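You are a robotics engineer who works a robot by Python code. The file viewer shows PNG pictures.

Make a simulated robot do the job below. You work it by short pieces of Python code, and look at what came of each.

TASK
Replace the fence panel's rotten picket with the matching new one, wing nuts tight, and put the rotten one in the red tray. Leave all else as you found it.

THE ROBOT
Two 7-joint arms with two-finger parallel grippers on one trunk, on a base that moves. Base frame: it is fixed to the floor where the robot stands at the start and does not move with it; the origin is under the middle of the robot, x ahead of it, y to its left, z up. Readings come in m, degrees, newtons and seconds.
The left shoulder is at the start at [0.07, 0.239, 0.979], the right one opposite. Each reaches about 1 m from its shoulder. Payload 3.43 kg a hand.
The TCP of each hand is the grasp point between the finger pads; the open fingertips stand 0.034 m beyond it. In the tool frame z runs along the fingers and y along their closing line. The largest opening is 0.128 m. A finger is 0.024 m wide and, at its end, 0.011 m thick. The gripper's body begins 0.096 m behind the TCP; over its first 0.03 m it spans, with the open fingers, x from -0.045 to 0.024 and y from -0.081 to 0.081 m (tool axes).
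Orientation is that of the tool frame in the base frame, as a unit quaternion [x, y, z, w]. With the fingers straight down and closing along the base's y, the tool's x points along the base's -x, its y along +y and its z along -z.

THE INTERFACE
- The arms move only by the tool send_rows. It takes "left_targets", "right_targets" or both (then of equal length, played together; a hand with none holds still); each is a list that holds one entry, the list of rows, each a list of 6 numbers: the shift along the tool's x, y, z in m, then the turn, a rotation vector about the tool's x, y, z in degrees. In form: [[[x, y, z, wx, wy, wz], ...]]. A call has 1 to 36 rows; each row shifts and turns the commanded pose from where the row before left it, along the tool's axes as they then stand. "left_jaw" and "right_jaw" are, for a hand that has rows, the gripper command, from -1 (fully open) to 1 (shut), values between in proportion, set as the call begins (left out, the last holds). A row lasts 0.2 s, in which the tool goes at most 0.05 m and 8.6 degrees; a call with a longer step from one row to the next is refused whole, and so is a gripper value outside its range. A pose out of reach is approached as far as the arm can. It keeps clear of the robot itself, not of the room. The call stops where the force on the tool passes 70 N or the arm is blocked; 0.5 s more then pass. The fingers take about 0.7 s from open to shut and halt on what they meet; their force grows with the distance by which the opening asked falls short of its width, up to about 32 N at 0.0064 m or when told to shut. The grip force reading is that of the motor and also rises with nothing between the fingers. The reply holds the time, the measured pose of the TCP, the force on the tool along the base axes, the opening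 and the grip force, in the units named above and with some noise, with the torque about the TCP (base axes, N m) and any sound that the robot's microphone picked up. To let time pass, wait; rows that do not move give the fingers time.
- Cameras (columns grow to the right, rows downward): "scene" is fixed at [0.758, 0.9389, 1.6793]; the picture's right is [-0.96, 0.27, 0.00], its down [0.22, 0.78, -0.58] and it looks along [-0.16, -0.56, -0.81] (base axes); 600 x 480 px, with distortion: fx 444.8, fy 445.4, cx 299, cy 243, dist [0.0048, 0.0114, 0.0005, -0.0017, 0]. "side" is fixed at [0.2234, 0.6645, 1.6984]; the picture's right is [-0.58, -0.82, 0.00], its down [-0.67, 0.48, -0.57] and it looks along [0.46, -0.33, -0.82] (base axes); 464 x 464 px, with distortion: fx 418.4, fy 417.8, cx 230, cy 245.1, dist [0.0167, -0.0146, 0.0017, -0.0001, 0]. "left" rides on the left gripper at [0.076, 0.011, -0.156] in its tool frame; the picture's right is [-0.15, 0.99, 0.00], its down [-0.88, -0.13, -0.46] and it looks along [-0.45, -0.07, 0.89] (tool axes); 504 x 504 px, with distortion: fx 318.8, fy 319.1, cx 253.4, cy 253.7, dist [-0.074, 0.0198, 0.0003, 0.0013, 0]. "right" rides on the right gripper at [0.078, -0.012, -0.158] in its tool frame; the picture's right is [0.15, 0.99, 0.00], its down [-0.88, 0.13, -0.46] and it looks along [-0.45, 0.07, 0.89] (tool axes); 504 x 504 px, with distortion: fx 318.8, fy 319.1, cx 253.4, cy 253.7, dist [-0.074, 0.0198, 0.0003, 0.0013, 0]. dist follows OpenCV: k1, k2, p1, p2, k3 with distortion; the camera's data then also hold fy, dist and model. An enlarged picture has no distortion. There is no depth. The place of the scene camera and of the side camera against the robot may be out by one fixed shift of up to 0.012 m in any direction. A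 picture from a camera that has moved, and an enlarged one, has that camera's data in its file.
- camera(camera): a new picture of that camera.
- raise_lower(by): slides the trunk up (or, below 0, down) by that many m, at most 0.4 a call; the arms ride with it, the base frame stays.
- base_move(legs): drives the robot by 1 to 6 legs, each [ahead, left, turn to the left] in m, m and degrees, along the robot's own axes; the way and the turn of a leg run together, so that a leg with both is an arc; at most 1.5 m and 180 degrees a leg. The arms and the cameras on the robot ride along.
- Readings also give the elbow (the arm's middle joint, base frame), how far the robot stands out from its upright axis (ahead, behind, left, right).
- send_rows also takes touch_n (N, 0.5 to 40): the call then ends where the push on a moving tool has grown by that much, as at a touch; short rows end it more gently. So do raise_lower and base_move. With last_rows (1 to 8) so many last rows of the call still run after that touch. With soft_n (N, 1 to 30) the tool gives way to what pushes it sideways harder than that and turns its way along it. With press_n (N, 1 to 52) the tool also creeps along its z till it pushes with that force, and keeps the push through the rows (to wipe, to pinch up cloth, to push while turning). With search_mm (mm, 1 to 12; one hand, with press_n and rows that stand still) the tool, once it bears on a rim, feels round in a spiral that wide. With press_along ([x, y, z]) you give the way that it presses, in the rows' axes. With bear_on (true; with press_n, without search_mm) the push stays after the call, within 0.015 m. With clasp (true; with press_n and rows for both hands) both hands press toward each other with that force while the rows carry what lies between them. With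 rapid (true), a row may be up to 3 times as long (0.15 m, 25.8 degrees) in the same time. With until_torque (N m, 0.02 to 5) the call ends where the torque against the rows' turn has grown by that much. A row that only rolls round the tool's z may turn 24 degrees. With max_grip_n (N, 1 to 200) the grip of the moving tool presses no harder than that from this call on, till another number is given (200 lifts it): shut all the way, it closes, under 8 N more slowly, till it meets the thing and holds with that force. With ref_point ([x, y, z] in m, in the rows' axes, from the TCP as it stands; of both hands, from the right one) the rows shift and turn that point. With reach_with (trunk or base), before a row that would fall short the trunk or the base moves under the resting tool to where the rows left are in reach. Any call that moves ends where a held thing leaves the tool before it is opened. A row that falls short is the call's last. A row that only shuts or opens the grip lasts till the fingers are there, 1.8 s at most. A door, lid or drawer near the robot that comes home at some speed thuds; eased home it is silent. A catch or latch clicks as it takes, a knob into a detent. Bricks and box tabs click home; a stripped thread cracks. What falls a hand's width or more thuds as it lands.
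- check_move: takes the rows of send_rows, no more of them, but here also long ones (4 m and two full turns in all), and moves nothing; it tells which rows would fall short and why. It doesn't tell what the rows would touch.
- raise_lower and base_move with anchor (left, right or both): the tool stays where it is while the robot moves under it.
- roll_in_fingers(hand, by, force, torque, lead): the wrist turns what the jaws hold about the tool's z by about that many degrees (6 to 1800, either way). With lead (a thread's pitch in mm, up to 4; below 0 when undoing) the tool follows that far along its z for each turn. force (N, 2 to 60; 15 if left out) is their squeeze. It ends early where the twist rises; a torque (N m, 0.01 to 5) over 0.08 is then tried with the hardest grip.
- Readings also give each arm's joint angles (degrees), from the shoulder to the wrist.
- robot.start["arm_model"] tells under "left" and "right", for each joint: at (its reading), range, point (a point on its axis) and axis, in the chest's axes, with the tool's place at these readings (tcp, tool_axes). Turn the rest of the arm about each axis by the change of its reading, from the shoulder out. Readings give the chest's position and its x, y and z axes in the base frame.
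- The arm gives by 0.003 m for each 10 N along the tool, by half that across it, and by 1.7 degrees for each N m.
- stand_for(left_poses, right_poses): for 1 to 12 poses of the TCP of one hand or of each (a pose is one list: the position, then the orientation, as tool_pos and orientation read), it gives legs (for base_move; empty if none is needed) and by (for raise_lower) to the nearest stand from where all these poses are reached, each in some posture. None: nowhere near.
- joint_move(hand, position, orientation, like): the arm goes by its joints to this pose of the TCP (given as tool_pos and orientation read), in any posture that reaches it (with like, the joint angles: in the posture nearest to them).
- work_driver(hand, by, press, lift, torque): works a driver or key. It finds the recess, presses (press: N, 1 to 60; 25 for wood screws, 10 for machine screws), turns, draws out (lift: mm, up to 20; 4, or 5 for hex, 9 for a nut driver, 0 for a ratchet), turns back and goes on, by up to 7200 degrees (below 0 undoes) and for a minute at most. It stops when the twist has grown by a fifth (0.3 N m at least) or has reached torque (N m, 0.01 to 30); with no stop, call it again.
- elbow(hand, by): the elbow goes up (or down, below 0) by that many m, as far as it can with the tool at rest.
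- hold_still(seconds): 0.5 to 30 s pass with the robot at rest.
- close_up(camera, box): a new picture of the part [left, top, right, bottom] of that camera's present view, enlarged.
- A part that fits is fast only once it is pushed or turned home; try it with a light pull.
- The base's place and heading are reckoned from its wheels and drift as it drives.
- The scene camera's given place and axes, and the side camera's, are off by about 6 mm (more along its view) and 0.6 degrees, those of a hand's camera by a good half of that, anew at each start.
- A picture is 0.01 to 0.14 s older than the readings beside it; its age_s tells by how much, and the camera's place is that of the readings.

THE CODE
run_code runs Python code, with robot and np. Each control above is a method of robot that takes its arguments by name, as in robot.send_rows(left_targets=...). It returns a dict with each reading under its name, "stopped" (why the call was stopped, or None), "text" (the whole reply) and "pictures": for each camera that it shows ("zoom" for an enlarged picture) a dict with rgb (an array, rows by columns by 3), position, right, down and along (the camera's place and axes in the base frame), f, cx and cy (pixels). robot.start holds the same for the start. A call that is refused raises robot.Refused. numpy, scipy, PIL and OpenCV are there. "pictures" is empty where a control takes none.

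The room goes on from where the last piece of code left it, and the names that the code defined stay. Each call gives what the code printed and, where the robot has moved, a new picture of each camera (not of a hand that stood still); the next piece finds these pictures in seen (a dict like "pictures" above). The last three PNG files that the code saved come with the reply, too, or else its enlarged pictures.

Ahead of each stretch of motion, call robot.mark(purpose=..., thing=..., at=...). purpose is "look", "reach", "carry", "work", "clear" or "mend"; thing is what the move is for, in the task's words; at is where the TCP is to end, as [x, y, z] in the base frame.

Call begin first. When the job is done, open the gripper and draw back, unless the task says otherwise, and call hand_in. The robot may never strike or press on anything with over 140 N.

Request:
begin()

```text
The code runs in /workdir/runs/start0.
clock: 0.0
left_tool_pos: [0.3315, 0.4724, 1.0514]
left_orientation: [0.0, 1.0, -0.001, -0.001]
left_force: [-0.1, -0.1, -0.7]
left_moment: [0.04, -0.01, -0.02]
left_grip_width: 0.1282
left_grasp_force: 0.1
left_joint angles: [18.8, 122.9, 8.4, 116.5, 131.5, -99.2, 26.8]
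left_elbow: [0.0238, 0.5954, 1.2127]
right_tool_pos: [0.4327, 0.0847, 1.1262]
right_orientation: [0.001, 1.0, 0.0, -0.001]
right_force: [-0.1, 0.1, 0.6]
right_moment: [0.02, 0.0, 0.0]
right_grip_width: 0.128
right_grasp_force: 0.0
right_joint angles: [119.9, 0.9, -65.2, 83.5, -60.0, 115.1, -83.8]
right_elbow: [0.4343, -0.2156, 1.2042]
trunk travel left (down, up): [-0.459, 0.481]
robot x, y, heading: [0.0008, 0.0021, 0.2]
stands out: [0.521, 0.299, 0.686, 0.308]
chest position: [0.0022, 0.0022, 0.9796]
chest axes: [[1.0, 0.0, -0.0026], [0.0, 1.0, -0.0021], [0.0026, 0.0021, 1.0]]
at 0 s; pictures: scene, right, left, side
```

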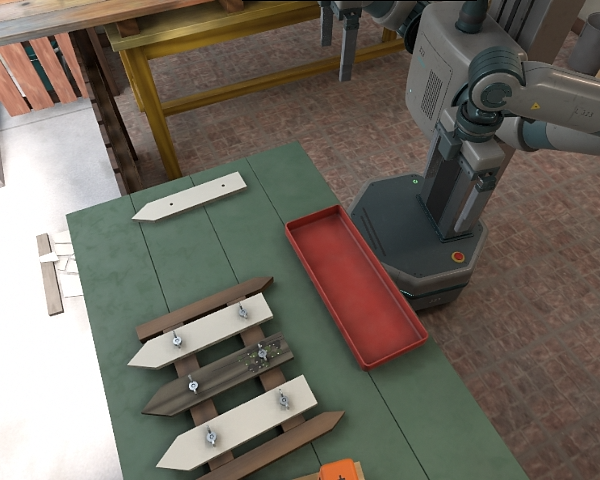

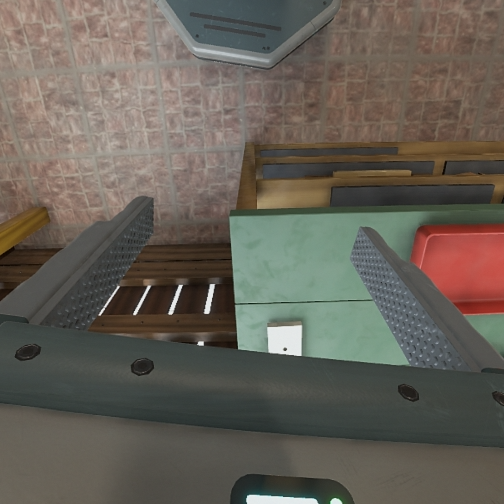

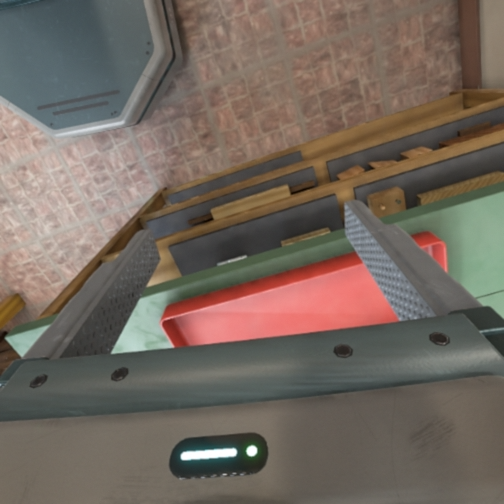

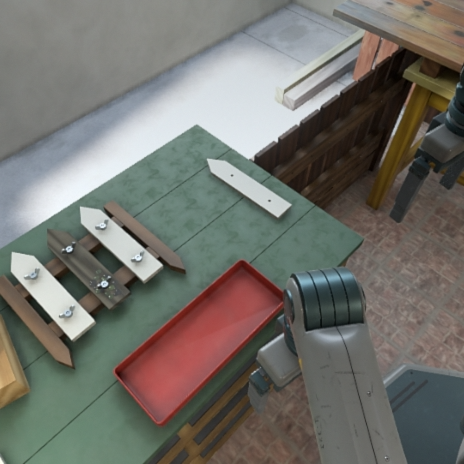

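```python
import numpy as np, cv2
from PIL import Image
S=robot.start
print(S.keys())
for k,p in S['pictures'].items():
    print(k,{a:(b if a!='rgb' else b.shape) for a,b in p.items()})
print(S['arm_model'])
def save(p,n): Image.fromarray(np.asarray(p['rgb']).astype(np.uint8)).save(n)
r=robot.close_up(camera='scene',box=[110,250,370,480]); z1=r['pictures']['zoom']; save(z1,'a.png')
print({a:(b if a!='rgb' else b.shape) for a,b in z1.items()})
r=robot.close_up(camera='side',box=[0,180,200,380]); z2=r['pictures']['zoom']; save(z2,'b.png')
r=robot.close_up(camera='scene',box=[110,130,270,260]); z3=r['pictures']['zoom']; save(z3,'c.png')
```

```text
dict_keys(['stopped', 'text', 'clock', 'left_tool_pos', 'left_orientation', 'left_force', 'left_moment', 'left_grip_width', 'left_grasp_force', 'left_joint angles', 'left_elbow', 'right_tool_pos', 'right_orientation', 'right_force', 'right_moment', 'right_grip_width', 'right_grasp_force', 'right_joint angles', 'right_elbow', 'trunk travel left (down, up)', 'robot x, y, heading', 'stands out', 'chest position', 'chest axes', 'pictures', 'arm_model'])
scene {'position': array([0.758 , 0.9389, 1.6793]), 'right': array([-0.9625,  0.2711,  0.    ]), 'down': array([ 0.2205,  0.7828, -0.5819]), 'along': array([-0.1578, -0.5601, -0.8132]), 'f': 444.8, 'cx': 299.0, 'cy': 243.0, 'fy': 445.4, 'dist': array([ 0.0048,  0.0114,  0.0005, -0.0017,  0.    ]), 'model': 'radial', 'age_s': 0.084, 'rgb': (480, 600, 3)}
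right {'position': array([0.3563, 0.0729, 1.2839]), 'right': array([-0.1464,  0.9892, -0.001 ]), 'down': array([0.8817, 0.1309, 0.4533]), 'along': array([ 0.4485,  0.0655, -0.8914]), 'f': 318.8, 'cx': 253.4, 'cy': 253.7, 'fy': 319.1, 'dist': array([-0.074 ,  0.0198,  0.0003,  0.0013,  0.    ]), 'model': 'radial', 'age_s': 0.05, 'rgb': (504, 504, 3)}
left {'position': array([0.2548, 0.4811, 1.2076]), 'right': array([ 1.469e-01,  9.891e-01, -4.000e-04]), 'down': array([ 0.8812, -0.1306,  0.4545]), 'along': array([ 0.4494, -0.0671, -0.8908]), 'f': 318.8, 'cx': 253.4, 'cy': 253.7, 'fy': 319.1, 'dist': array([-0.074 ,  0.0198,  0.0003,  0.0013,  0.    ]), 'model': 'radial', 'age_s': 0.051, 'rgb': (504, 504, 3)}
side {'position': array([0.2234, 0.6645, 1.6984]), 'right': array([-0.5793, -0.8151,  0.    ]), 'down': array([-0.6716,  0.4773, -0.5667]), 'along': array([ 0.4619, -0.3283, -0.8239]), 'f': 418.4, 'cx': 230.0, 'cy': 245.1, 'fy': 417.8, 'dist': array([ 0.0167, -0.0146,  0.0017, -0.0001,  0.    ]), 'model': 'radial', 'age_s': 0.064, 'rgb': (464, 464, 3)}
{'left': {'at': [18.84, 122.94, 8.42, 116.51, 131.47, -99.18, 26.83], 'range': [[-66.0, 170.0], [-23.0, 147.0], [-147.0, 147.0], [2.0, 144.0], [-164.0, 164.0], [-115.0, 115.0], [-172.0, 172.0]], 'point': [[0.0674, 0.1613, 0.0009], [0.0674, 0.2374, 0.001], [0.0447, 0.3451, 0.0673], [0.0208, 0.5939, 0.2363], [0.1235, 0.5691, 0.2752], [0.325, 0.467, 0.3122], [0.3252, 0.4672, 0.2572]], 'axis': [[0.0, -1.0, -0.0021], [0.9456, -0.0007, 0.3255], [0.177, -0.8382, -0.5159], [0.4087, 0.5394, -0.7362], [-0.8802, 0.4462, -0.1618], [-0.4514, -0.8923, -0.0048], [-0.0043, -0.0033, 1.0]], 'slides': [False, False, False, False, False, False, False], 'tcp': [0.326, 0.4678, 0.0762], 'tool_axes': [[-1.0, 0.0, -0.0043], [0.0, 1.0, 0.0033], [0.0043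, 0.0033, -1.0]]}, 'right': {'at': [119.95, 0.93, -65.19, 83.51, -59.99, 115.11, -83.83], 'range': [[-66.0, 170.0], [-23.0, 147.0], [-147.0, 147.0], [2.0, 144.0], [-164.0, 164.0], [-115.0, 115.0], [-172.0, 172.0]], 'point': [[0.0674, -0.1653, 0.0002], [0.0674, -0.2415, 0.0], [0.1786, -0.2437, 0.0645], [0.4315, -0.2193, 0.227], [0.4497, -0.1264, 0.2878], [0.4271, 0.0794, 0.3854], [0.4273, 0.0796, 0.3305]], 'axis': [[0.0, -1.0, -0.0021], [0.5015, 0.0018, -0.8651], [0.865, -0.0173, 0.5014], [-0.4612, -0.4211, 0.781], [-0.0987, 0.8991, 0.4265], [-0.9942, -0.107, -0.0043], [0.0041, 0.0028, -1.0]], 'slides': [False, False, False, False, False, False, False], 'tcp': [0.4281, 0.0801, 0.1495], 'tool_axes': [[-1.0, 0.0004, -0.0041], [0.0004, 1.0, 0.0028], [0.0041, 0.0028, -1.0]]}}
{'position': array([0.758 , 0.9389, 1.6793]), 'right': array([-0.9625,  0.2711,  0.    ]), 'down': array([ 0.2205,  0.7828, -0.5819]), 'along': array([-0.1578, -0.5601, -0.8132]), 'f': 929.7, 'cx': 422.5, 'cy': -14.6, 'age_s': 0.084, 'rgb': (479, 600, 3)}
at 0 s; pictures: a.png, b.png, c.png
```

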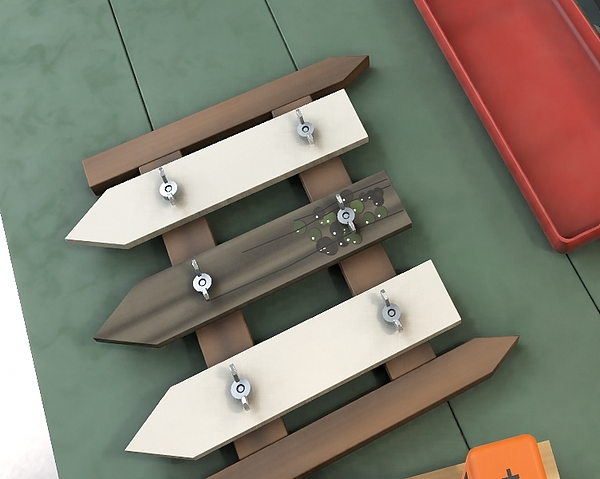

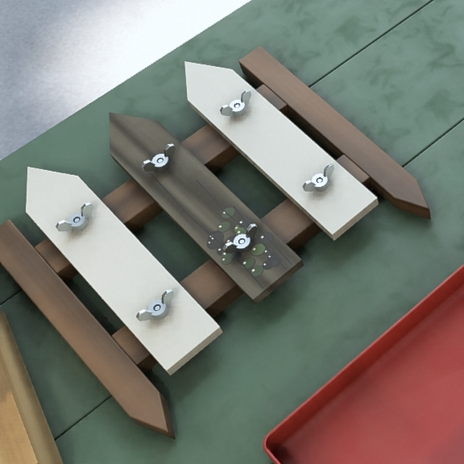

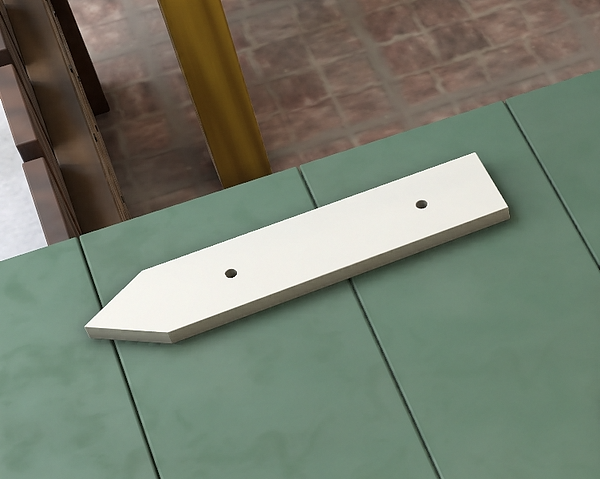

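```python
def zoom(cam,box,n=None):
    z=robot.close_up(camera=cam,box=box)['pictures']['zoom']
    if n: save(z,n)
    return z
za=zoom('scene',[260,380,460,480],'a.png')
zb=zoom('side',[0,300,160,464],'b.png')
zc=zoom('scene',[180,325,280,405],'c.png')
```

```text
at 0 s; pictures: a.png, b.png, c.png
```

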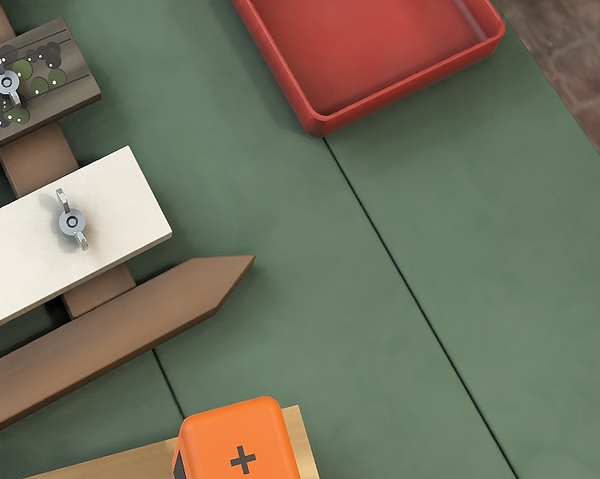

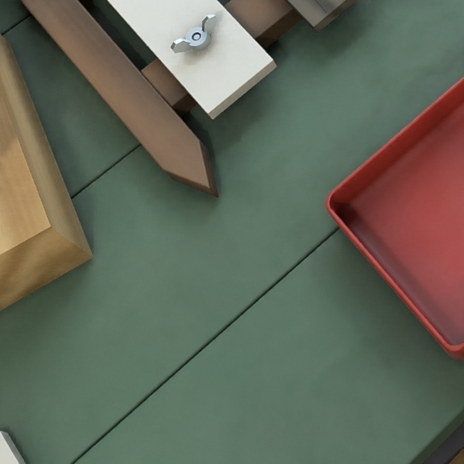

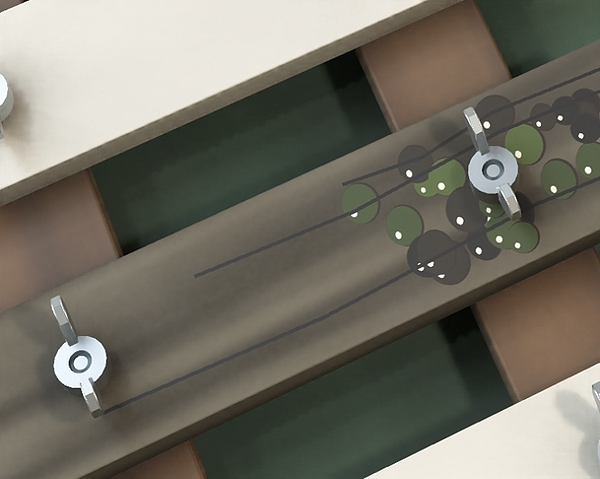

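```python
def ray(p,u,v):
    if 'dist' in p:
        K=np.array([[p['f'],0,p['cx']],[0,p['fy'],p['cy']],[0,0,1.]])
        x,y=cv2.undistortPoints(np.array([[[u,v]]],float),K,np.array(p['dist']))[0,0]
    else:
        x=(u-p['cx'])/p['f']; y=(v-p['cy'])/p.get('fy',p['f'])
    d=np.array(p['along'])+x*np.array(p['right'])+y*np.array(p['down'])
    return np.array(p['position']),d/np.linalg.norm(d)
def tri(*obs):
    A=np.zeros((3,3));b=np.zeros(3);R=[ray(*o) for o in obs]
    for o,d in R:
        M=np.eye(3)-np.outer(d,d);A+=M;b+=M@o
    X=np.linalg.solve(A,b)
    return X,[float(np.linalg.norm(np.cross(X-o,d))) for o,d in R]
def onz(p,u,v,z):
    o,d=ray(p,u,v);return o+d*(z-o[2])/d[2]
def proj(p,X):
    q=np.array(X)-p['position']; x=q@p['right']/(q@p['along']); y=q@p['down']/(q@p['along'])
    if 'dist' in p:
        k1,k2,p1,p2,k3=p['dist'];r2=x*x+y*y;s=1+k1*r2+k2*r2*r2+k3*r2**3
        x,y=x*s+2*p1*x*y+p2*(r2+2*x*x), y*s+p1*(r2+2*y*y)+2*p2*x*y
    return np.array([p['cx']+p['f']*x,p['cy']+p.get('fy',p['f'])*y])
np.set_printoptions(precision=4,suppress=True)
zd=zoom('side',[195,140,305,250],'a.png')
ze=zoom('side',[40,215,140,315],'b.png')
zf=zoom('scene',[135,310,305,440],'c.png')
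```

```text
at 0 s; pictures: a.png, b.png, c.png
```

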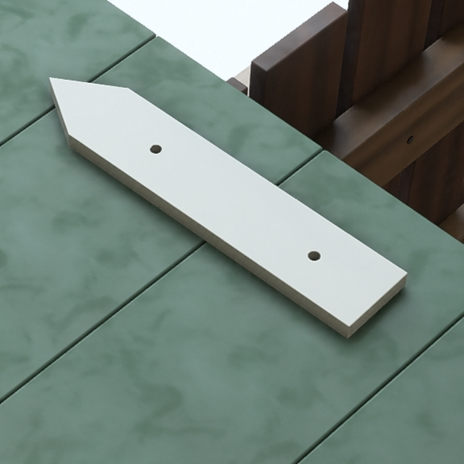

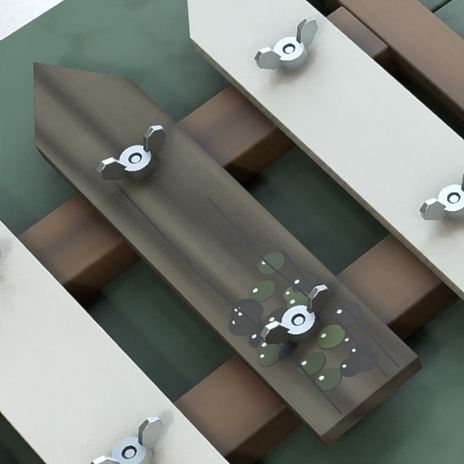

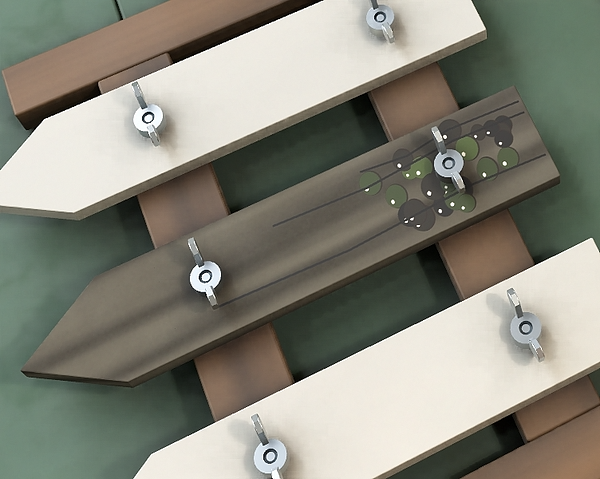

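```python
P={}
def T(n,*o):
    X,e=tri(*o);P[n]=X;print(n,X,np.round(e,4))
T('new_tip',(z3,84,326),(zd,49,77))
T('new_h1',(z3,231,273),(zd,155.5,149))
T('new_h2',(z3,421,204.5),(zd,314,255.5))
T('new_c1',(z3,474.5,152.5),(zd,408,273))
T('new_c2',(z3,509,207),(zd,349,325))
T('new_s1',(z3,143,270),(zd,128,88))
T('new_s2',(z3,169,332.5),(zd,69,133))
T('old_tip',(zf,22,371),(ze,33,62))
T('old_n1',(zf,205,276),(ze,135,158))
T('old_n2',(zf,448.5,163),(ze,298,319))
T('old_c1',(zf,514,86),(ze,423,359))
T('old_c2',(zf,560,177),(ze,322,436))
T('old_s1',(zf,92,279),(ze,132,80))
T('old_s2',(zf,130,381),(ze,35,143))
T('R_n1',(zf,148,117.5),(ze,289,48))
T('R_n2',(zf,380,17),(ze,455,197))
T('L_n2',(zf,525.5,328),(ze,129,453))
T('L_n1',(z1,240,389),(z2,77,220))
for a,b in [('new_h1','new_h2'),('old_n1','old_n2'),('new_c1','new_c2'),('old_c1','old_c2'),('new_tip','new_h1'),('old_tip','old_n1'),('R_n1','R_n2'),('L_n1','L_n2')]:
    print(a,b,np.linalg.norm((P[a]-P[b])[:2]))
print(np.linalg.norm(P['new_tip']-(P['new_c1']+P['new_c2'])/2),np.linalg.norm(P['old_tip']-(P['old_c1']+P['old_c2'])/2))
sc=S['pictures']['scene'];sd=S['pictures']['side']
T('tray_a',(sc,285,225),(sd,243,261))
T('tray_b',(sc,366,368),(sd,115,372))
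T('tray_c',(sc,428,336),(sd,160,424))
T('tab_a',(sc,66,214),(sd,196,124))
T('tab_b',(sc,298,141),(sd,364,237))
print(onz(sd,0,455,P['new_h1'][2]),onz(zb,8,431,P['new_h1'][2]),onz(zb,24,464,P['new_h1'][2]))
zg=zoom('side',[0,424,40,464],'a.png')
zh=zoom('left',[304,100,504,300],'b.png')
```

```text
new_tip [0.9521 0.2253 0.8875] [0.0007 0.0007]
new_h1 [0.8602 0.2057 0.8866] [0.0006 0.0006]
new_h2 [0.7341 0.1781 0.8847] [0.0004 0.0004]
new_c1 [0.691  0.1401 0.8839] [0.0004 0.0004]
new_c2 [0.6793 0.1958 0.8855] [0.0003 0.0003]
new_s1 [0.9133 0.1897 0.8883] [0.0006 0.0006]
new_s2 [0.9025 0.2433 0.8869] [0. 0.]
old_tip [0.9562 0.6718 0.9076] [0.0008 0.0008]
old_n1 [0.8654 0.653  0.9143] [0.0011 0.0011]
old_n2 [0.7385 0.628  0.9124] [0.0007 0.0007]
old_c1 [0.6948 0.5895 0.8979] [0.0005 0.0005]
old_c2 [0.6848 0.6455 0.9001] [0.0003 0.0003]
old_s1 [0.9209 0.6349 0.9025] [0.001 0.001]
old_s2 [0.9076 0.6901 0.9076] [0.0006 0.0006]
R_n1 [0.8825 0.5629 0.915 ] [0.0006 0.0006]
R_n2 [0.7558 0.5371 0.9122] [0.0002 0.0002]
L_n2 [0.7213 0.7185 0.9108] [0.0012 0.0012]
L_n1 [0.8487 0.7433 0.9122] [0.0013 0.0013]
new_h1 new_h2 0.12911260363271918
old_n1 old_n2 0.12930368976843484
new_c1 new_c2 0.056904621627337164
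old_c1 old_c2 0.05693486129067645
new_tip new_h1 0.0940036105135529
old_tip old_n1 0.09277338784451433
R_n1 R_n2 0.12933474521322302
L_n1 L_n2 0.12977082569422416
0.27307648575392013 0.2719966399324693
tray_a [0.622  0.3443 0.8948] [0.0015 0.0015]
tray_b [0.5629 0.6964 0.8891] [0. 0.]
tray_c [0.4292 0.6722 0.8941] [0.0005 0.0005]
tab_a [1.096  0.1673 0.882 ] [0.0015 0.0015]
tab_b [0.515  0.0623 0.8767] [0.0023 0.0023]
[0.549  0.9247 0.8866] [0.5521 0.923  0.8866] [0.5283 0.921  0.8866]
at 0 s; pictures: a.png, b.png
```

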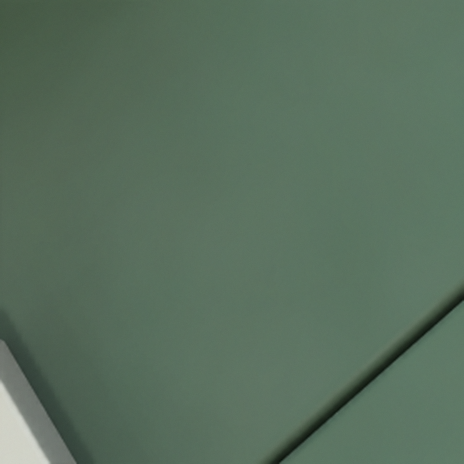

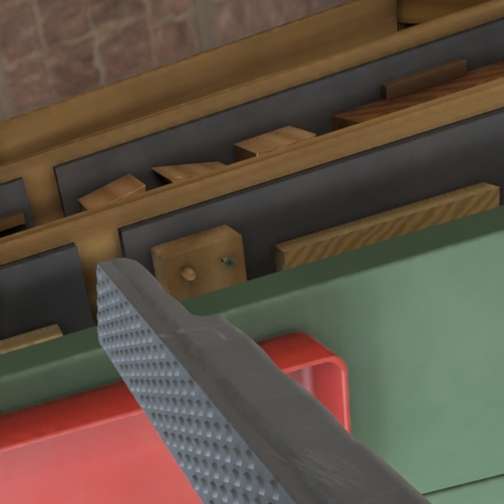

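```python
from scipy.spatial.transform import Rotation as Rot
def Rdown(yaw):  # fingers down, camera toward the robot at yaw 0
    return Rot.from_euler('z',yaw,degrees=True)*Rot.from_quat([0,1,0,0])
def pose(p,yaw): return list(map(float,p))+list(map(float,Rdown(yaw).as_quat()))
pl=S['pictures']['left'];pr=S['pictures']['right']
T('base_f1',(pl,55,137),(pr,205,60))
T('base_f2',(pl,137,125),(pr,270,68))
T('tabcorner',(pl,5,337),(pr,230,213))
T('benchfoot',(pl,165,188),(pr,245,143))
print(onz(pl,165,188,0),onz(pr,245,143,0),onz(pl,465,90,0),onz(pr,503,140,0))
L=[pose([0.865,0.653,0.94],11),pose([0.7385,0.628,0.94],11),pose([0.865,0.653,0.94],100),pose([0.865,0.653,0.94],-80),pose([0.865,0.653,1.02],11)]
Rr=[pose([0.80,0.64,0.925],11),pose([0.80,0.64,1.0],11),pose([0.797,0.192,0.91],12),pose([0.525,0.508,0.92],100)]
print(robot.stand_for(left_poses=L,right_poses=Rr))
print(robot.stand_for(left_poses=L))
zz=zoom('right',[150,0,400,250],'a.png')
zz2=zoom('left',[0,100,260,360],'b.png')
```

```text
base_f1 [ 0.2808 -0.0709  0.3114] [0.0099 0.0099]
base_f2 [0.2797 0.1121 0.1728] [0.005 0.005]
tabcorner [0.5145 0.0626 0.8557] [0.0019 0.0019]
benchfoot [ 0.5465  0.0649 -0.0833] [0.0032 0.0032]
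[0.5306 0.0925 0.    ] [0.532  0.0646 0.    ] [0.3381 1.2136 0.    ] [0.3556 1.0726 0.    ]
{'stopped': None, 'text': 'legs: [[0.15, 0.375, 0.0], [0.0, 0.0, 15.0]]\nby: 0.2', 'legs': [[0.15, 0.375, 0.0], [0.0, 0.0, 15.0]], 'by': 0.2, 'pictures': {}}
{'stopped': None, 'text': 'legs: [[0.15, 0.3, 0.0], [0.0, 0.0, -15.0]]\nby: 0.1', 'legs': [[0.15, 0.3, 0.0], [0.0, 0.0, -15.0]], 'by': 0.1, 'pictures': {}}
at 0 s; pictures: scene, side, a.png, b.png
```

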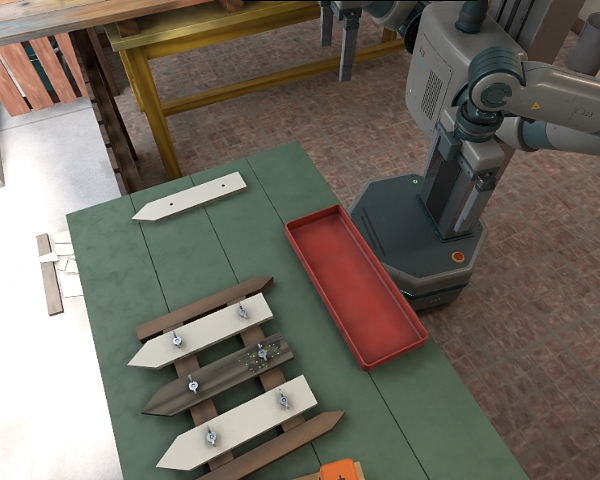

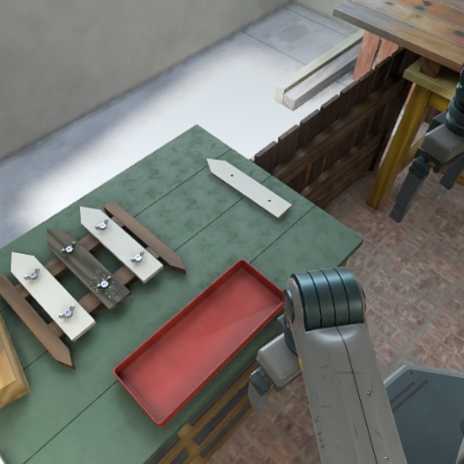

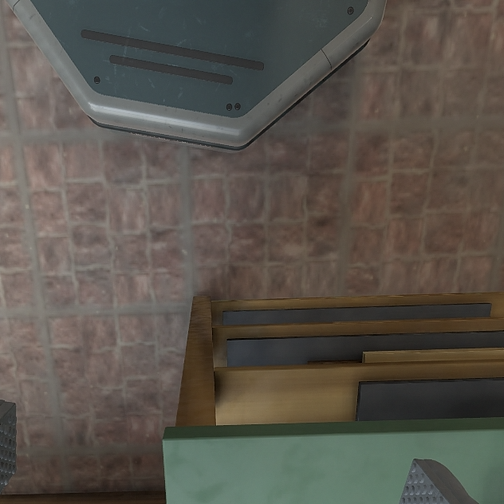

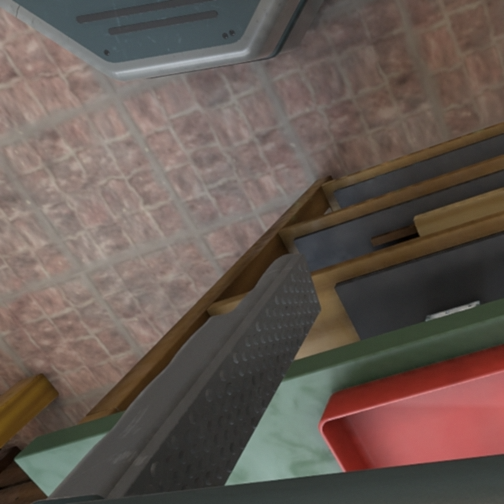

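```python
AM=S['arm_model']
def fk(hand,q,all=False):
    m=AM[hand];Rm=np.eye(3);t=np.zeros(3);pts=[]
    for i in range(7):
        a=np.array(m['axis'][i]);p=np.array(m['point'][i]);a=a/np.linalg.norm(a)
        pts.append(Rm@p+t)
        Ri=Rot.from_rotvec(a*np.radians(q[i]-m['at'][i])).as_matrix()
        t=t+Rm@(p-Ri@p);Rm=Rm@Ri
    pos=Rm@np.array(m['tcp'])+t;Rt=Rm@np.array(m['tool_axes']).T
    return (pos,Rt,pts) if all else (pos,Rt)
for e in [2,10,20,30,40,50,60,90]:
    q=list(AM['left']['at']);q[3]=e
    _,_,pts=fk('left',q,True);print(e,np.linalg.norm(pts[5]-pts[1]))
th=np.radians(10.2);U=np.array([np.cos(th),np.sin(th),0]);V=np.array([-np.sin(th),np.cos(th),0])
for k in P: print(k,round(P[k]@U,3),round(P[k]@V,3),round(P[k][2],3))
```

```text
2 0.7661234818665482
10 0.767919234257479
20 0.7649782477943714
30 0.7562993252421132
40 0.7419514590809574
50 0.7220490155209641
60 0.6967513384172976
90 0.590747232380825
new_tip 0.977 0.053 0.888
new_h1 0.883 0.05 0.887
new_h2 0.754 0.045 0.885
new_c1 0.705 0.016 0.884
new_c2 0.703 0.072 0.886
new_s1 0.932 0.025 0.888
new_s2 0.931 0.08 0.887
old_tip 1.06 0.492 0.908
old_n1 0.967 0.489 0.914
old_n2 0.838 0.487 0.912
old_c1 0.788 0.457 0.898
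old_c2 0.788 0.514 0.9
old_s1 1.019 0.462 0.903
old_s2 1.015 0.518 0.908
R_n1 0.968 0.398 0.915
R_n2 0.839 0.395 0.912
L_n2 0.837 0.579 0.911
L_n1 0.967 0.581 0.912
tray_a 0.673 0.229 0.895
tray_b 0.677 0.586 0.889
tray_c 0.541 0.586 0.894
tab_a 1.108 -0.029 0.882
tab_b 0.518 -0.03 0.877
base_f1 0.264 -0.119 0.311
base_f2 0.295 0.061 0.173
tabcorner 0.517 -0.029 0.856
benchfoot 0.549 -0.033 -0.083
at 0 s; pictures: none, as the robot has not moved
```

```python
zw=zoom('left',[384,0,504,120],'a.png')
n1s=zoom('side',[58,237,82,261],'b.png')
n1c=zoom('scene',[178,373,208,397],'c.png')
for uv in [(459,2),(464,88)]:
    X=onz(pl,*uv,0);print(X,X@U,X@V)
print(n1s['f'],n1c['f'])
```

```text
[0.0758 1.1628 0.    ] 0.280476141028058 1.131030901600251
[0.3312 1.2092 0.    ] 0.5400715565051861 1.1314669665225572
6296.6 7035.8
at 0 s; pictures: a.png, b.png, c.png
```

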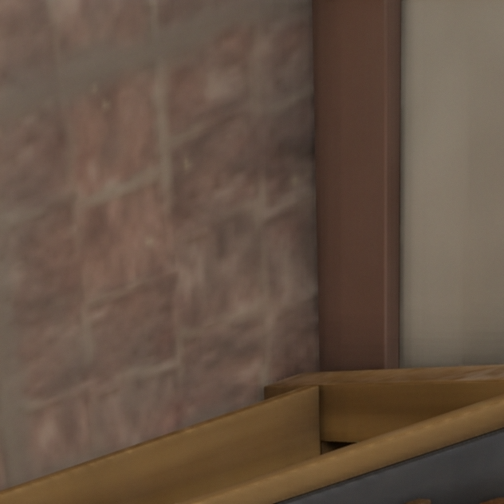

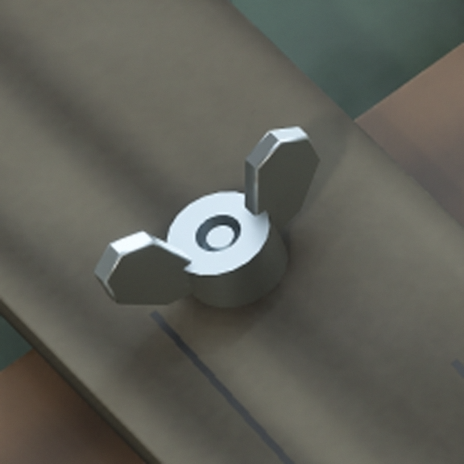

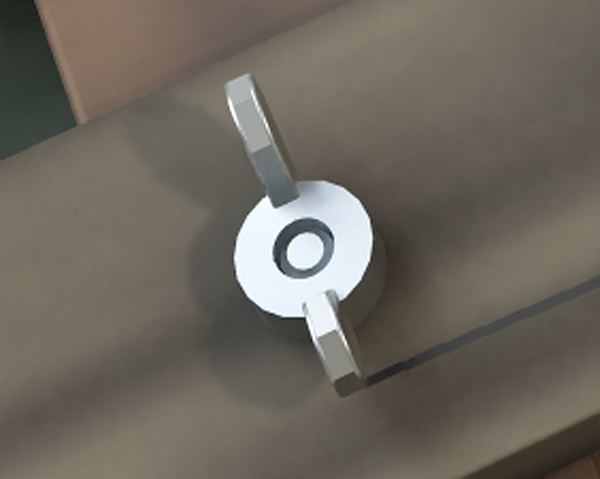

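```python
T('stud_top',(n1c,305,251),(n1s,220,237))
T('hub_top',(n1c,303.5,248),(n1s,218.5,233))
# right wing (low v): top outer edge, top inner edge ; left wing
T('wR_out',(n1c,237,78),(n1s,303,130))
T('wR_in',(n1c,242,100),(n1s,275,135))
T('wR_in2',(n1c,263,149),(n1s,252,162))
T('wR_root',(n1c,286,203),(n1s,252,211))
T('wL_in',(n1c,329,329),(n1s,146,237))
T('wL_out',(n1c,344,372),(n1s,113,249))
T('wL_tip',(n1c,351,392),(n1s,99,276))
c=P['hub_top']
for k in ['stud_top','wR_out','wR_in','wR_in2','wR_root','wL_in','wL_out','wL_tip']:
    d=P[k]-c;print(k,round(d@U*1e3,1),round(d@V*1e3,1),round(d[2]*1e3,1))
a=onz(n1c,234,258,c[2]);b=onz(n1c,373,240,c[2]);print('hub dia',np.linalg.norm(a-b))
a=onz(n1c,273,252,c[2]);b=onz(n1c,335,244,c[2]);print('hole dia',np.linalg.norm(a-b))
def overlay(p,pts,n,col=(255,0,0)):
    im=np.ascontiguousarray(np.asarray(p['rgb']).astype(np.uint8)).copy()
    for X in pts:
        u,v=proj(p,X);cv2.circle(im,(int(round(u)),int(round(v))),1,col,-1)
    Image.fromarray(im).save(n)
def circ(c,r,n=24): return [np.array(c)+r*np.array([np.cos(a),np.sin(a),0]) for a in np.linspace(0,2*np.pi,n,endpoint=False)]
pts=circ(c,0.0075)+circ(c-[0,0,0.009],0.0085)
overlay(n1s,pts,'a.png');overlay(n1c,pts,'b.png')
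n2s=zoom('side',[92,271,116,295],'c.png')
```

```text
stud_top [0.8653 0.6531 0.9133] [0.001 0.001]
hub_top [0.8653 0.653  0.9143] [0.001 0.001]
wR_out [0.8686 0.6354 0.9225] [0.0008 0.0008]
wR_in [0.868  0.6392 0.9253] [0.0009 0.0009]
wR_in2 [0.8669 0.6442 0.9232] [0.0007 0.0007]
wR_root [0.8665 0.6474 0.9137] [0.0009 0.0009]
wL_in [0.8636 0.6636 0.9216] [0.0007 0.0007]
wL_out [0.8627 0.6688 0.9233] [0.0011 0.0011]
wL_tip [0.862  0.6714 0.9211] [0. 0.]
stud_top 0.0 0.1 -1.0
wR_out 0.2 -17.9 8.3
wR_in 0.2 -14.1 11.1
wR_in2 0.0 -9.0 8.9
wR_root 0.2 -5.8 -0.6
wL_in 0.3 10.7 7.3
wL_out 0.3 16.0 9.0
wL_tip 0.1 18.7 6.8
hub dia 0.01498642106829704
hole dia 0.00668519550265774
at 0 s; pictures: a.png, b.png, c.png
```

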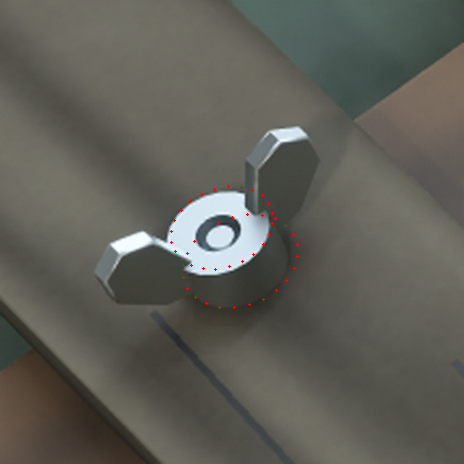

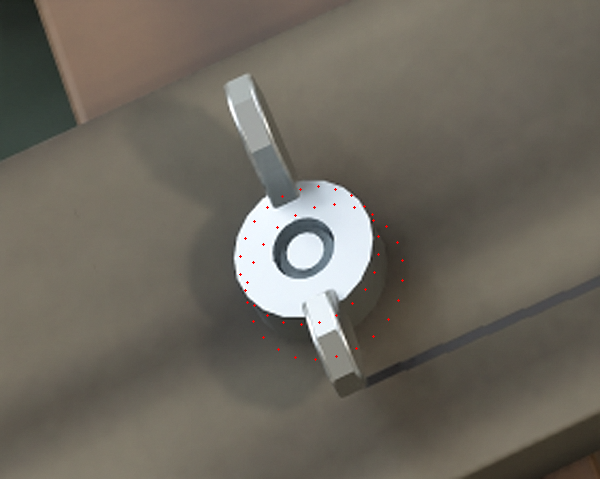

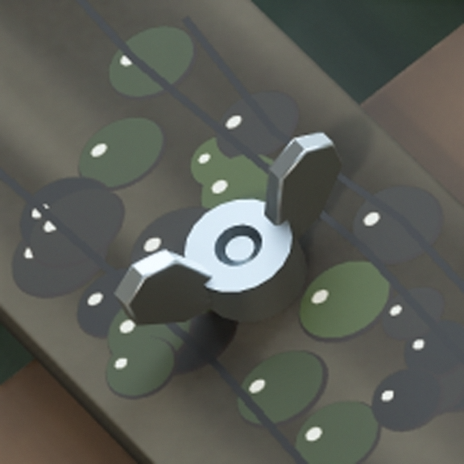

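```python
last=S
def show(r,hands=('left','right')):
    global last
    last=r
    print('t',r.get('clock'),'stopped',r['stopped'])
    for h in hands:
        if h+'_tool_pos' in r:
            p=np.array(r[h+'_tool_pos']);Rm=Rot.from_quat(r[h+'_orientation'])*Rot.from_quat([0,1,0,0]).inv()
            print(' ',h,p,'uv',round(p@U,4),round(p@V,4),'ypr',np.round(Rm.as_euler('zyx',degrees=True),2),'F',r[h+'_force'],'M',r[h+'_moment'],'w',r[h+'_grip_width'],'g',r[h+'_grasp_force'],'q',r[h+'_joint angles'])
robot.mark(purpose='reach',thing='far wing nut of the rotten picket',at=[0.865,0.653,0.94])
r=robot.raise_lower(by=0.2);show(r)
r=robot.base_move(legs=[[0.143,0.412,10.0]]);show(r);print(r['text'])
```

```text
t 3.0 stopped None
  left [0.3313 0.4716 1.251 ] uv 0.4096 0.4055 ypr [ 0.    0.11 -0.11] F [1.0, 0.2, 0.4] M [0.01, 0.01, 0.01] w 0.1282 g 0.1 q [18.9, 122.9, 8.3, 116.6, 131.5, -99.2, 26.9]
  right [0.4343 0.0856 1.3242] uv 0.4426 0.0073 ypr [-0.11  0.23  0.  ] F [0.7, -0.5, -0.3] M [0.0, -0.02, 0.01] w 0.128 g 0.1 q [119.8, 0.9, -65.2, 83.7, -60.0, 115.1, -83.7]
t 6.2 stopped None
  left [0.3491 0.9601 1.2496] uv 0.5136 0.8831 ypr [ 9.98  0.21 -0.25] F [-0.5, 0.0, 0.3] M [-0.01, 0.01, 0.0] w 0.1282 g 0.1 q [18.9, 122.9, 8.3, 116.5, 131.5, -99.2, 26.8]
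  right [0.5166 0.5964 1.3254] uv 0.614 0.4955 ypr [ 9.98  0.21 -0.25] F [-0.3, 0.3, -0.7] M [0.03, -0.03, 0.0] w 0.128 g 0.2 q [119.9, 0.8, -65.2, 83.5, -59.9, 115.2, -83.7]
clock: 6.2
left_tool_pos: [0.3491, 0.9601, 1.2496]
left_orientation: [-0.087, 0.996, -0.002, -0.002]
left_force: [-0.5, 0.0, 0.3]
left_moment: [-0.01, 0.01, 0.0]
left_grip_width: 0.1282
left_grasp_force: 0.1
left_joint angles: [18.9, 122.9, 8.3, 116.5, 131.5, -99.2, 26.8]
left_elbow: [0.0247, 1.0278, 1.4121]
right_tool_pos: [0.5166, 0.5964, 1.3254]
right_orientation: [-0.087, 0.996, -0.002, -0.002]
right_force: [-0.3, 0.3, -0.7]
right_moment: [0.03, -0.03, 0.0]
right_grip_width: 0.128
right_grasp_force: 0.2
right_joint angles: [119.9, 0.8, -65.2, 83.5, -59.9, 115.2, -83.7]
right_elbow: [0.5669, 0.2972, 1.4037]
trunk travel left (down, up): [-0.659, 0.281]
robot x, y, heading: [0.1034, 0.4348, 10.1]
stands out: [0.522, 0.299, 0.688, 0.306]
chest position: [0.1062, 0.439, 1.1789]
chest axes: [[0.9849, 0.1733, -0.0029], [-0.1733, 0.9849, -0.0031], [0.0023, 0.0036, 1.0]]
at 6 s; pictures: scene, right, left, side
```

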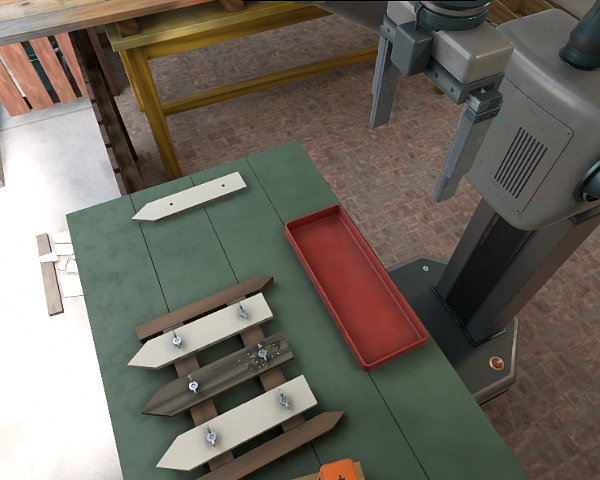

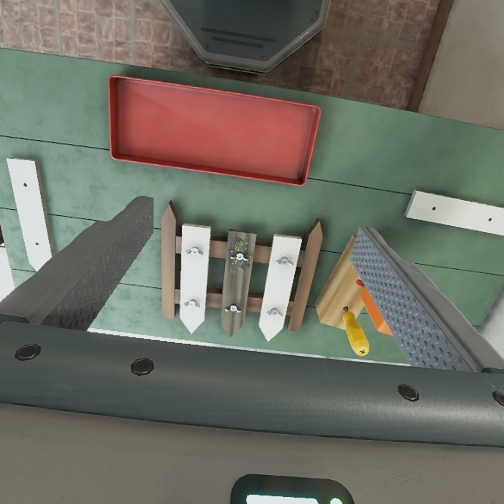

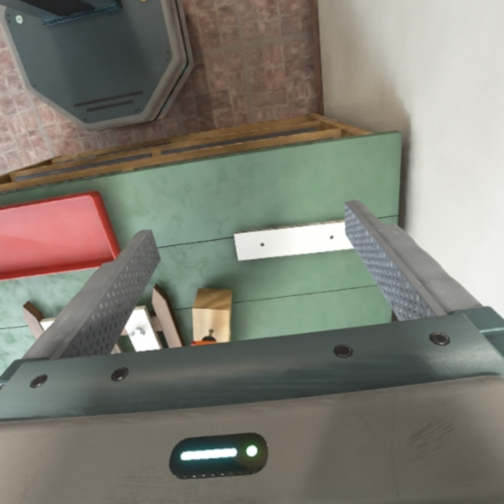

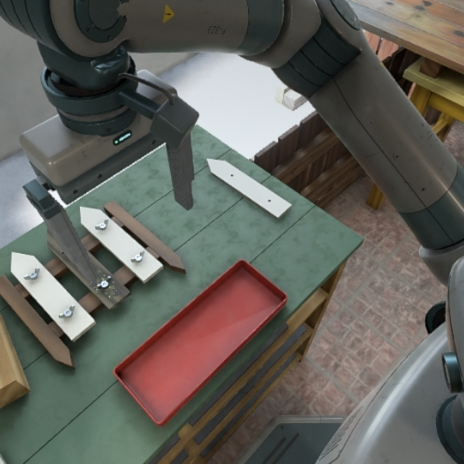

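```python
A1=dict(seen)
l1=zoom('left',[220,170,400,350],'a.png')
r1=zoom('right',[300,170,504,374],'b.png')
r2=zoom('right',[150,190,330,370],'c.png')
```

```text
at 6 s; pictures: a.png, b.png, c.png
```

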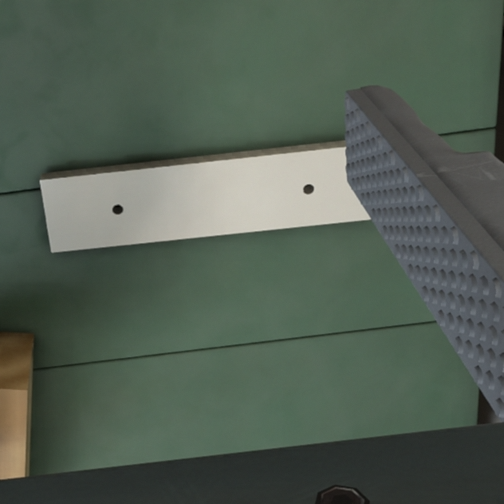

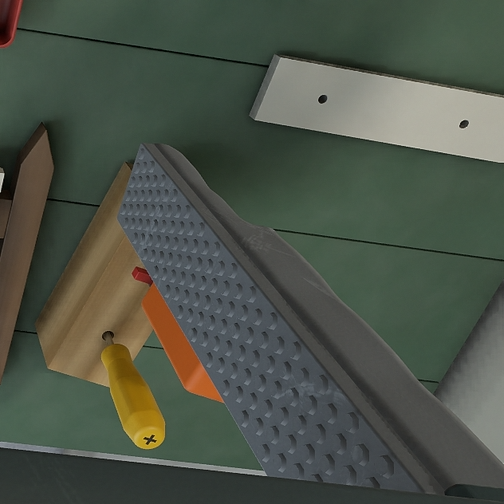

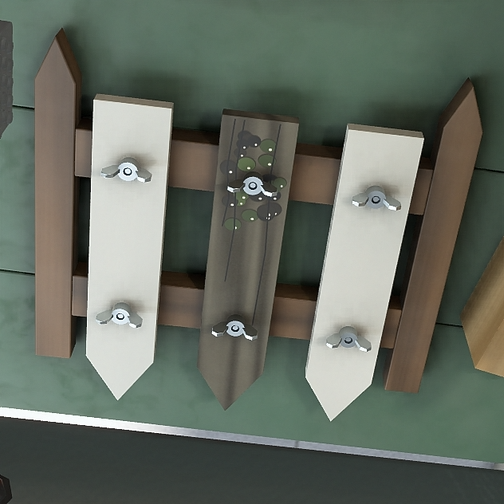

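```python
def uv(X): return np.array([X@U,X@V,X[2]])
def W(u,v,z): return u*U+v*V+np.array([0,0,z])
T('o_h1',(l1,118,209.5),(r1,322.5,99))
T('o_h2',(l1,308.5,189),(r1,463.5,124))
T('o_c1',(l1,40,179),(r1,280,57))
T('o_c2',(l1,51,252),(r1,255,121))
print('other spacing',np.linalg.norm(P['o_h1']-P['o_h2']),np.linalg.norm(P['o_c1']-P['o_c2']))
for n,a in [('n1',(235,328)),('n2',(253,185.5))]:
    print(n,onz(r2,*a,0.912),onz(r2,*a,0.90))
T('n1b',(r2,235,328),(zf,205,276),(ze,135,158))
T('n2b',(r2,253,185.5),(zf,448.5,163),(ze,298,319))
b=onz(zb,93,258,0.873);print('block foot',uv(b))
def height_over(p,u,v,X):
    o,d=ray(p,u,v);s=((X-o)[:2]@d[:2])/(d[:2]@d[:2]);Y=o+s*d;return Y
bt=height_over(zb,50,229,b);print('block top',uv(bt))
h=onz(r1,107,337,bt[2]);print('hole',uv(h),'top',uv(height_over(r1,150,440,h)))
for z in [1.0,1.05,1.1,1.15,1.2]: print(z,uv(onz(za,243,460,z)))
```

```text
o_h1 [0.5209 0.9777 0.8802] [0.0003 0.0003]
o_h2 [0.5013 1.1009 0.8837] [0.0007 0.0007]
o_c1 [0.5012 0.9259 0.8779] [0. 0.]
o_c2 [0.5555 0.9339 0.8796] [0.0012 0.0012]
other spacing 0.12479427097773484 0.05490792879393072
n1 [0.8602 0.661  0.912 ] [0.869  0.6629 0.9   ]
n2 [0.7333 0.6364 0.912 ] [0.7394 0.6377 0.9   ]
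n1b [0.8623 0.6559 0.916 ] [0.0063 0.0044 0.0021]
n2b [0.7357 0.6312 0.9152] [0.0062 0.0041 0.0025]
block foot [0.7699 0.7203 0.873 ]
block top [0.7697 0.7211 0.9411]
hole [0.9103 0.7304 0.9411] top [0.9103 0.7304 1.067 ]
1.0 [0.8209 0.7329 1.    ]
1.05 [0.8276 0.7371 1.05  ]
1.1 [0.8343 0.7413 1.1   ]
1.15 [0.841  0.7455 1.15  ]
1.2 [0.8478 0.7497 1.2   ]
at 6 s; pictures: none, as the robot has not moved
```

```python
r3=zoom('right',[0,150,130,280],'a.png')
r4=zoom('right',[394,160,504,270],'b.png')
l2=zoom('left',[320,180,420,280],'c.png')
for z in (r1,r2,r3,r4,l1): print(z['f'],z['cx'],z['cy'],z['along'])
```

```text
745.6 -109.1 206.9 [ 0.4304  0.1394 -0.8918]
878.9 290.3 177.7 [ 0.4304  0.1394 -0.8918]
1131.5 947.5 396.8 [ 0.4304  0.1394 -0.8918]
1348.3 -602.1 423.3 [ 0.4304  0.1394 -0.8918]
875.9 93.0 234.2 [ 0.4535  0.0088 -0.8912]
at 6 s; pictures: a.png, b.png, c.png
```

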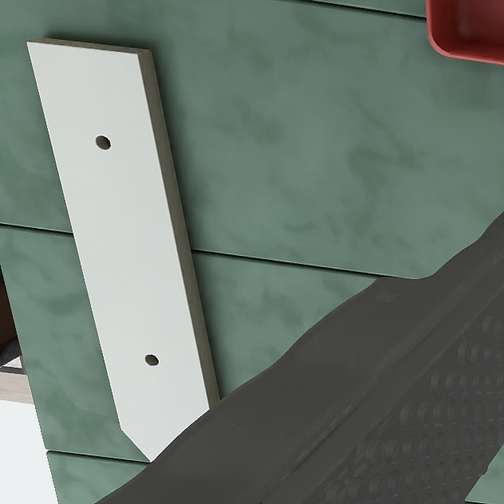

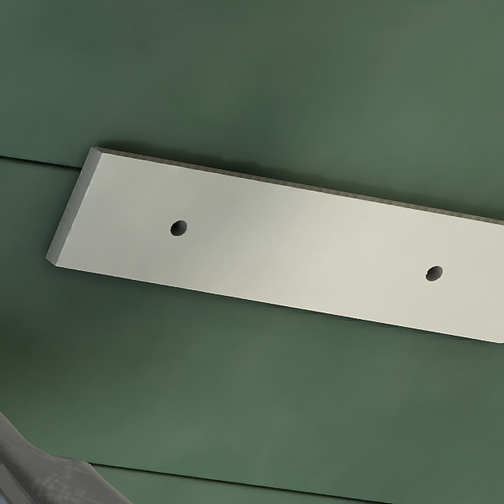

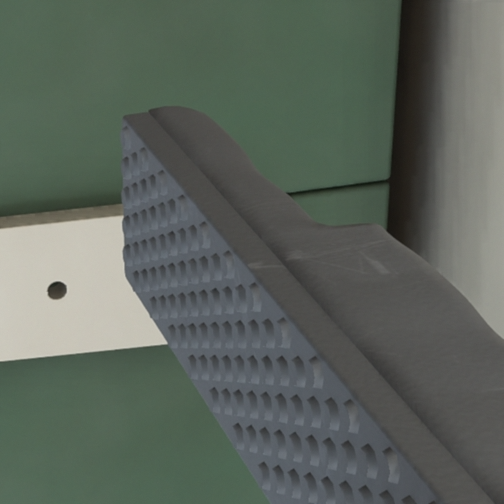

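```python
for z in [0.865,0.875,0.885]:
    a=[onz(r3,*x,z) for x in [(103.5,142.5),(152,360),(27,42),(137,54)]]
    b=[onz(r4,*x,z) for x in [(179,228),(434,273),(102,153),(56,265)]]
    c=[onz(l1,*x,z) for x in [(118,209.5),(308.5,189),(40,179),(51,252)]]
    for n,q in (('first',a),('other',b),('otherL',c)):
        print(z,n,uv(q[0]),uv(q[1]),'spacing %.4f width %.4f end %.4f'%(np.linalg.norm(q[0]-q[1]),np.linalg.norm(q[2]-q[3]),np.linalg.norm(q[0]-(q[2]+q[3])/2)))
T('h1',(r3,152,360),(z3,231,273),(zd,155.5,149))
```

```text
0.865 first [0.7598 0.0422 0.865 ] [0.8931 0.0459 0.865 ] spacing 0.1334 width 0.0569 end 0.0509
0.865 other [0.6897 0.8802 0.865 ] [0.6935 1.0114 0.865 ] spacing 0.1313 width 0.0560 end 0.0507
0.865 otherL [0.6927 0.8693 0.865 ] [0.6966 0.9982 0.865 ] spacing 0.1289 width 0.0558 end 0.0497
0.875 first [0.7562 0.0493 0.875 ] [0.8873 0.053  0.875 ] spacing 0.1312 width 0.0560 end 0.0501
0.875 other [0.6872 0.8737 0.875 ] [0.6909 1.0029 0.875 ] spacing 0.1292 width 0.0551 end 0.0499
0.875 otherL [0.688  0.8698 0.875 ] [0.6918 0.9962 0.875 ] spacing 0.1265 width 0.0547 end 0.0488
0.885 first [0.7526 0.0564 0.885 ] [0.8816 0.0601 0.885 ] spacing 0.1291 width 0.0550 end 0.0493
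0.885 other [0.6847 0.8673 0.885 ] [0.6884 0.9944 0.885 ] spacing 0.1271 width 0.0542 end 0.0491
0.885 otherL [0.6832 0.8702 0.885 ] [0.687  0.9943 0.885 ] spacing 0.1241 width 0.0537 end 0.0479
h1 [0.859  0.2095 0.8868] [0.0059 0.0035 0.0027]
at 6 s; pictures: none, as the robot has not moved
```

```python
YAW=11.0
def cur(h): return np.array(last[h+'_tool_pos']),Rot.from_quat(last[h+'_orientation'])
def jaw(w): return float(np.clip(1-2*w/0.128,-1,1))
def ease(n):
    t=np.arange(1,n+1)/n
    return 0.65*(3*t**2-2*t**3)+0.35*t
def bez(pts,s):
    q=[np.array(p,float) for p in pts]
    while len(q)>1: q=[(1-s)*a+s*b for a,b in zip(q[:-1],q[1:])]
    return q[0]
def to_rows(p0,R0,poses):
    rows=[]
    for p,Rm in poses:
        rows.append([float(x) for x in np.r_[R0.inv().apply(p-p0),(R0.inv()*Rm).as_rotvec(degrees=True)]]);p0,R0=p,Rm
    return rows
def path(h,p1,R1=None,via=(),n=None,step=0.045,rstep=8.0,rspan=(0,1)):
    p0,R0=cur(h)
    if R1 is None: R1=R0
    pts=[p0]+list(via)+[np.array(p1)]
    ss=np.linspace(0,1,200);C=np.array([bez(pts,s) for s in ss]);Ls=np.r_[0,np.cumsum(np.linalg.norm(np.diff(C,axis=0),axis=1))]+1e-9*ss
    rv=(R0.inv()*R1).as_rotvec()
    for m in ([n] if n else range(1,37)):
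        e=ease(m)
        poses=[(bez(pts,np.interp(x*Ls[-1],Ls,ss)),R0*Rot.from_rotvec(rv*np.clip((x-rspan[0])/(rspan[1]-rspan[0]),0,1))) for x in e]
        rows=to_rows(p0,R0,poses);a=np.array(rows)
        if n or (np.linalg.norm(a[:,:3],axis=1).max()<=step and np.linalg.norm(a[:,3:],axis=1).max()<=rstep): return rows
    raise ValueError('too long')
rr=path('right',W(0.78,0.22,1.10),Rdown(YAW))
lr=path('left',W(0.56,0.84,1.235),Rdown(3),n=len(rr))
print(len(rr),robot.check_move(left_targets=[lr],right_targets=[rr])['text'])
print(robot.check_move(left_targets=[path('left',W(0.836,0.494,0.99),Rdown(YAW-90))])['text'])
robot.mark(purpose='reach',thing='near wing nut of the rotten picket',at=[float(x) for x in W(0.836,0.494,0.94)])
r=robot.send_rows(left_targets=[lr],right_targets=[rr],left_jaw=jaw(0.05),right_jaw=jaw(0.08));show(r)
```

```text
12 every row is in reach
left hand would fall short: row 13, 14, 15, 16, 17 (row 13: joint 1, 2 at its end (1 is at the shoulder); short by 0.013 m and 2.0 degrees; another posture of the arm reaches the last pose; with reach_with the robot looks for a place from which the rows are in reach)
t 10.0 stopped None
  left [0.4014 0.923  1.2392] uv 0.5585 0.8373 ypr [ 2.98 -0.34  0.01] F [0.0, 0.4, 0.9] M [0.01, -0.01, 0.0] w 0.0503 g 0.0 q [6.8, 126.4, 16.0, 116.9, 132.3, -91.4, 23.8]
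  right [0.7278 0.3505 1.0996] uv 0.7784 0.2161 ypr [11.02 -0.24 -0.09] F [0.2, -0.6, -0.2] M [-0.02, -0.01, 0.01] w 0.0797 g 0.1 q [108.9, 37.2, -93.2, 98.9, -74.1, 95.7, -118.9]
at 10 s; pictures: scene, right, left, side
```

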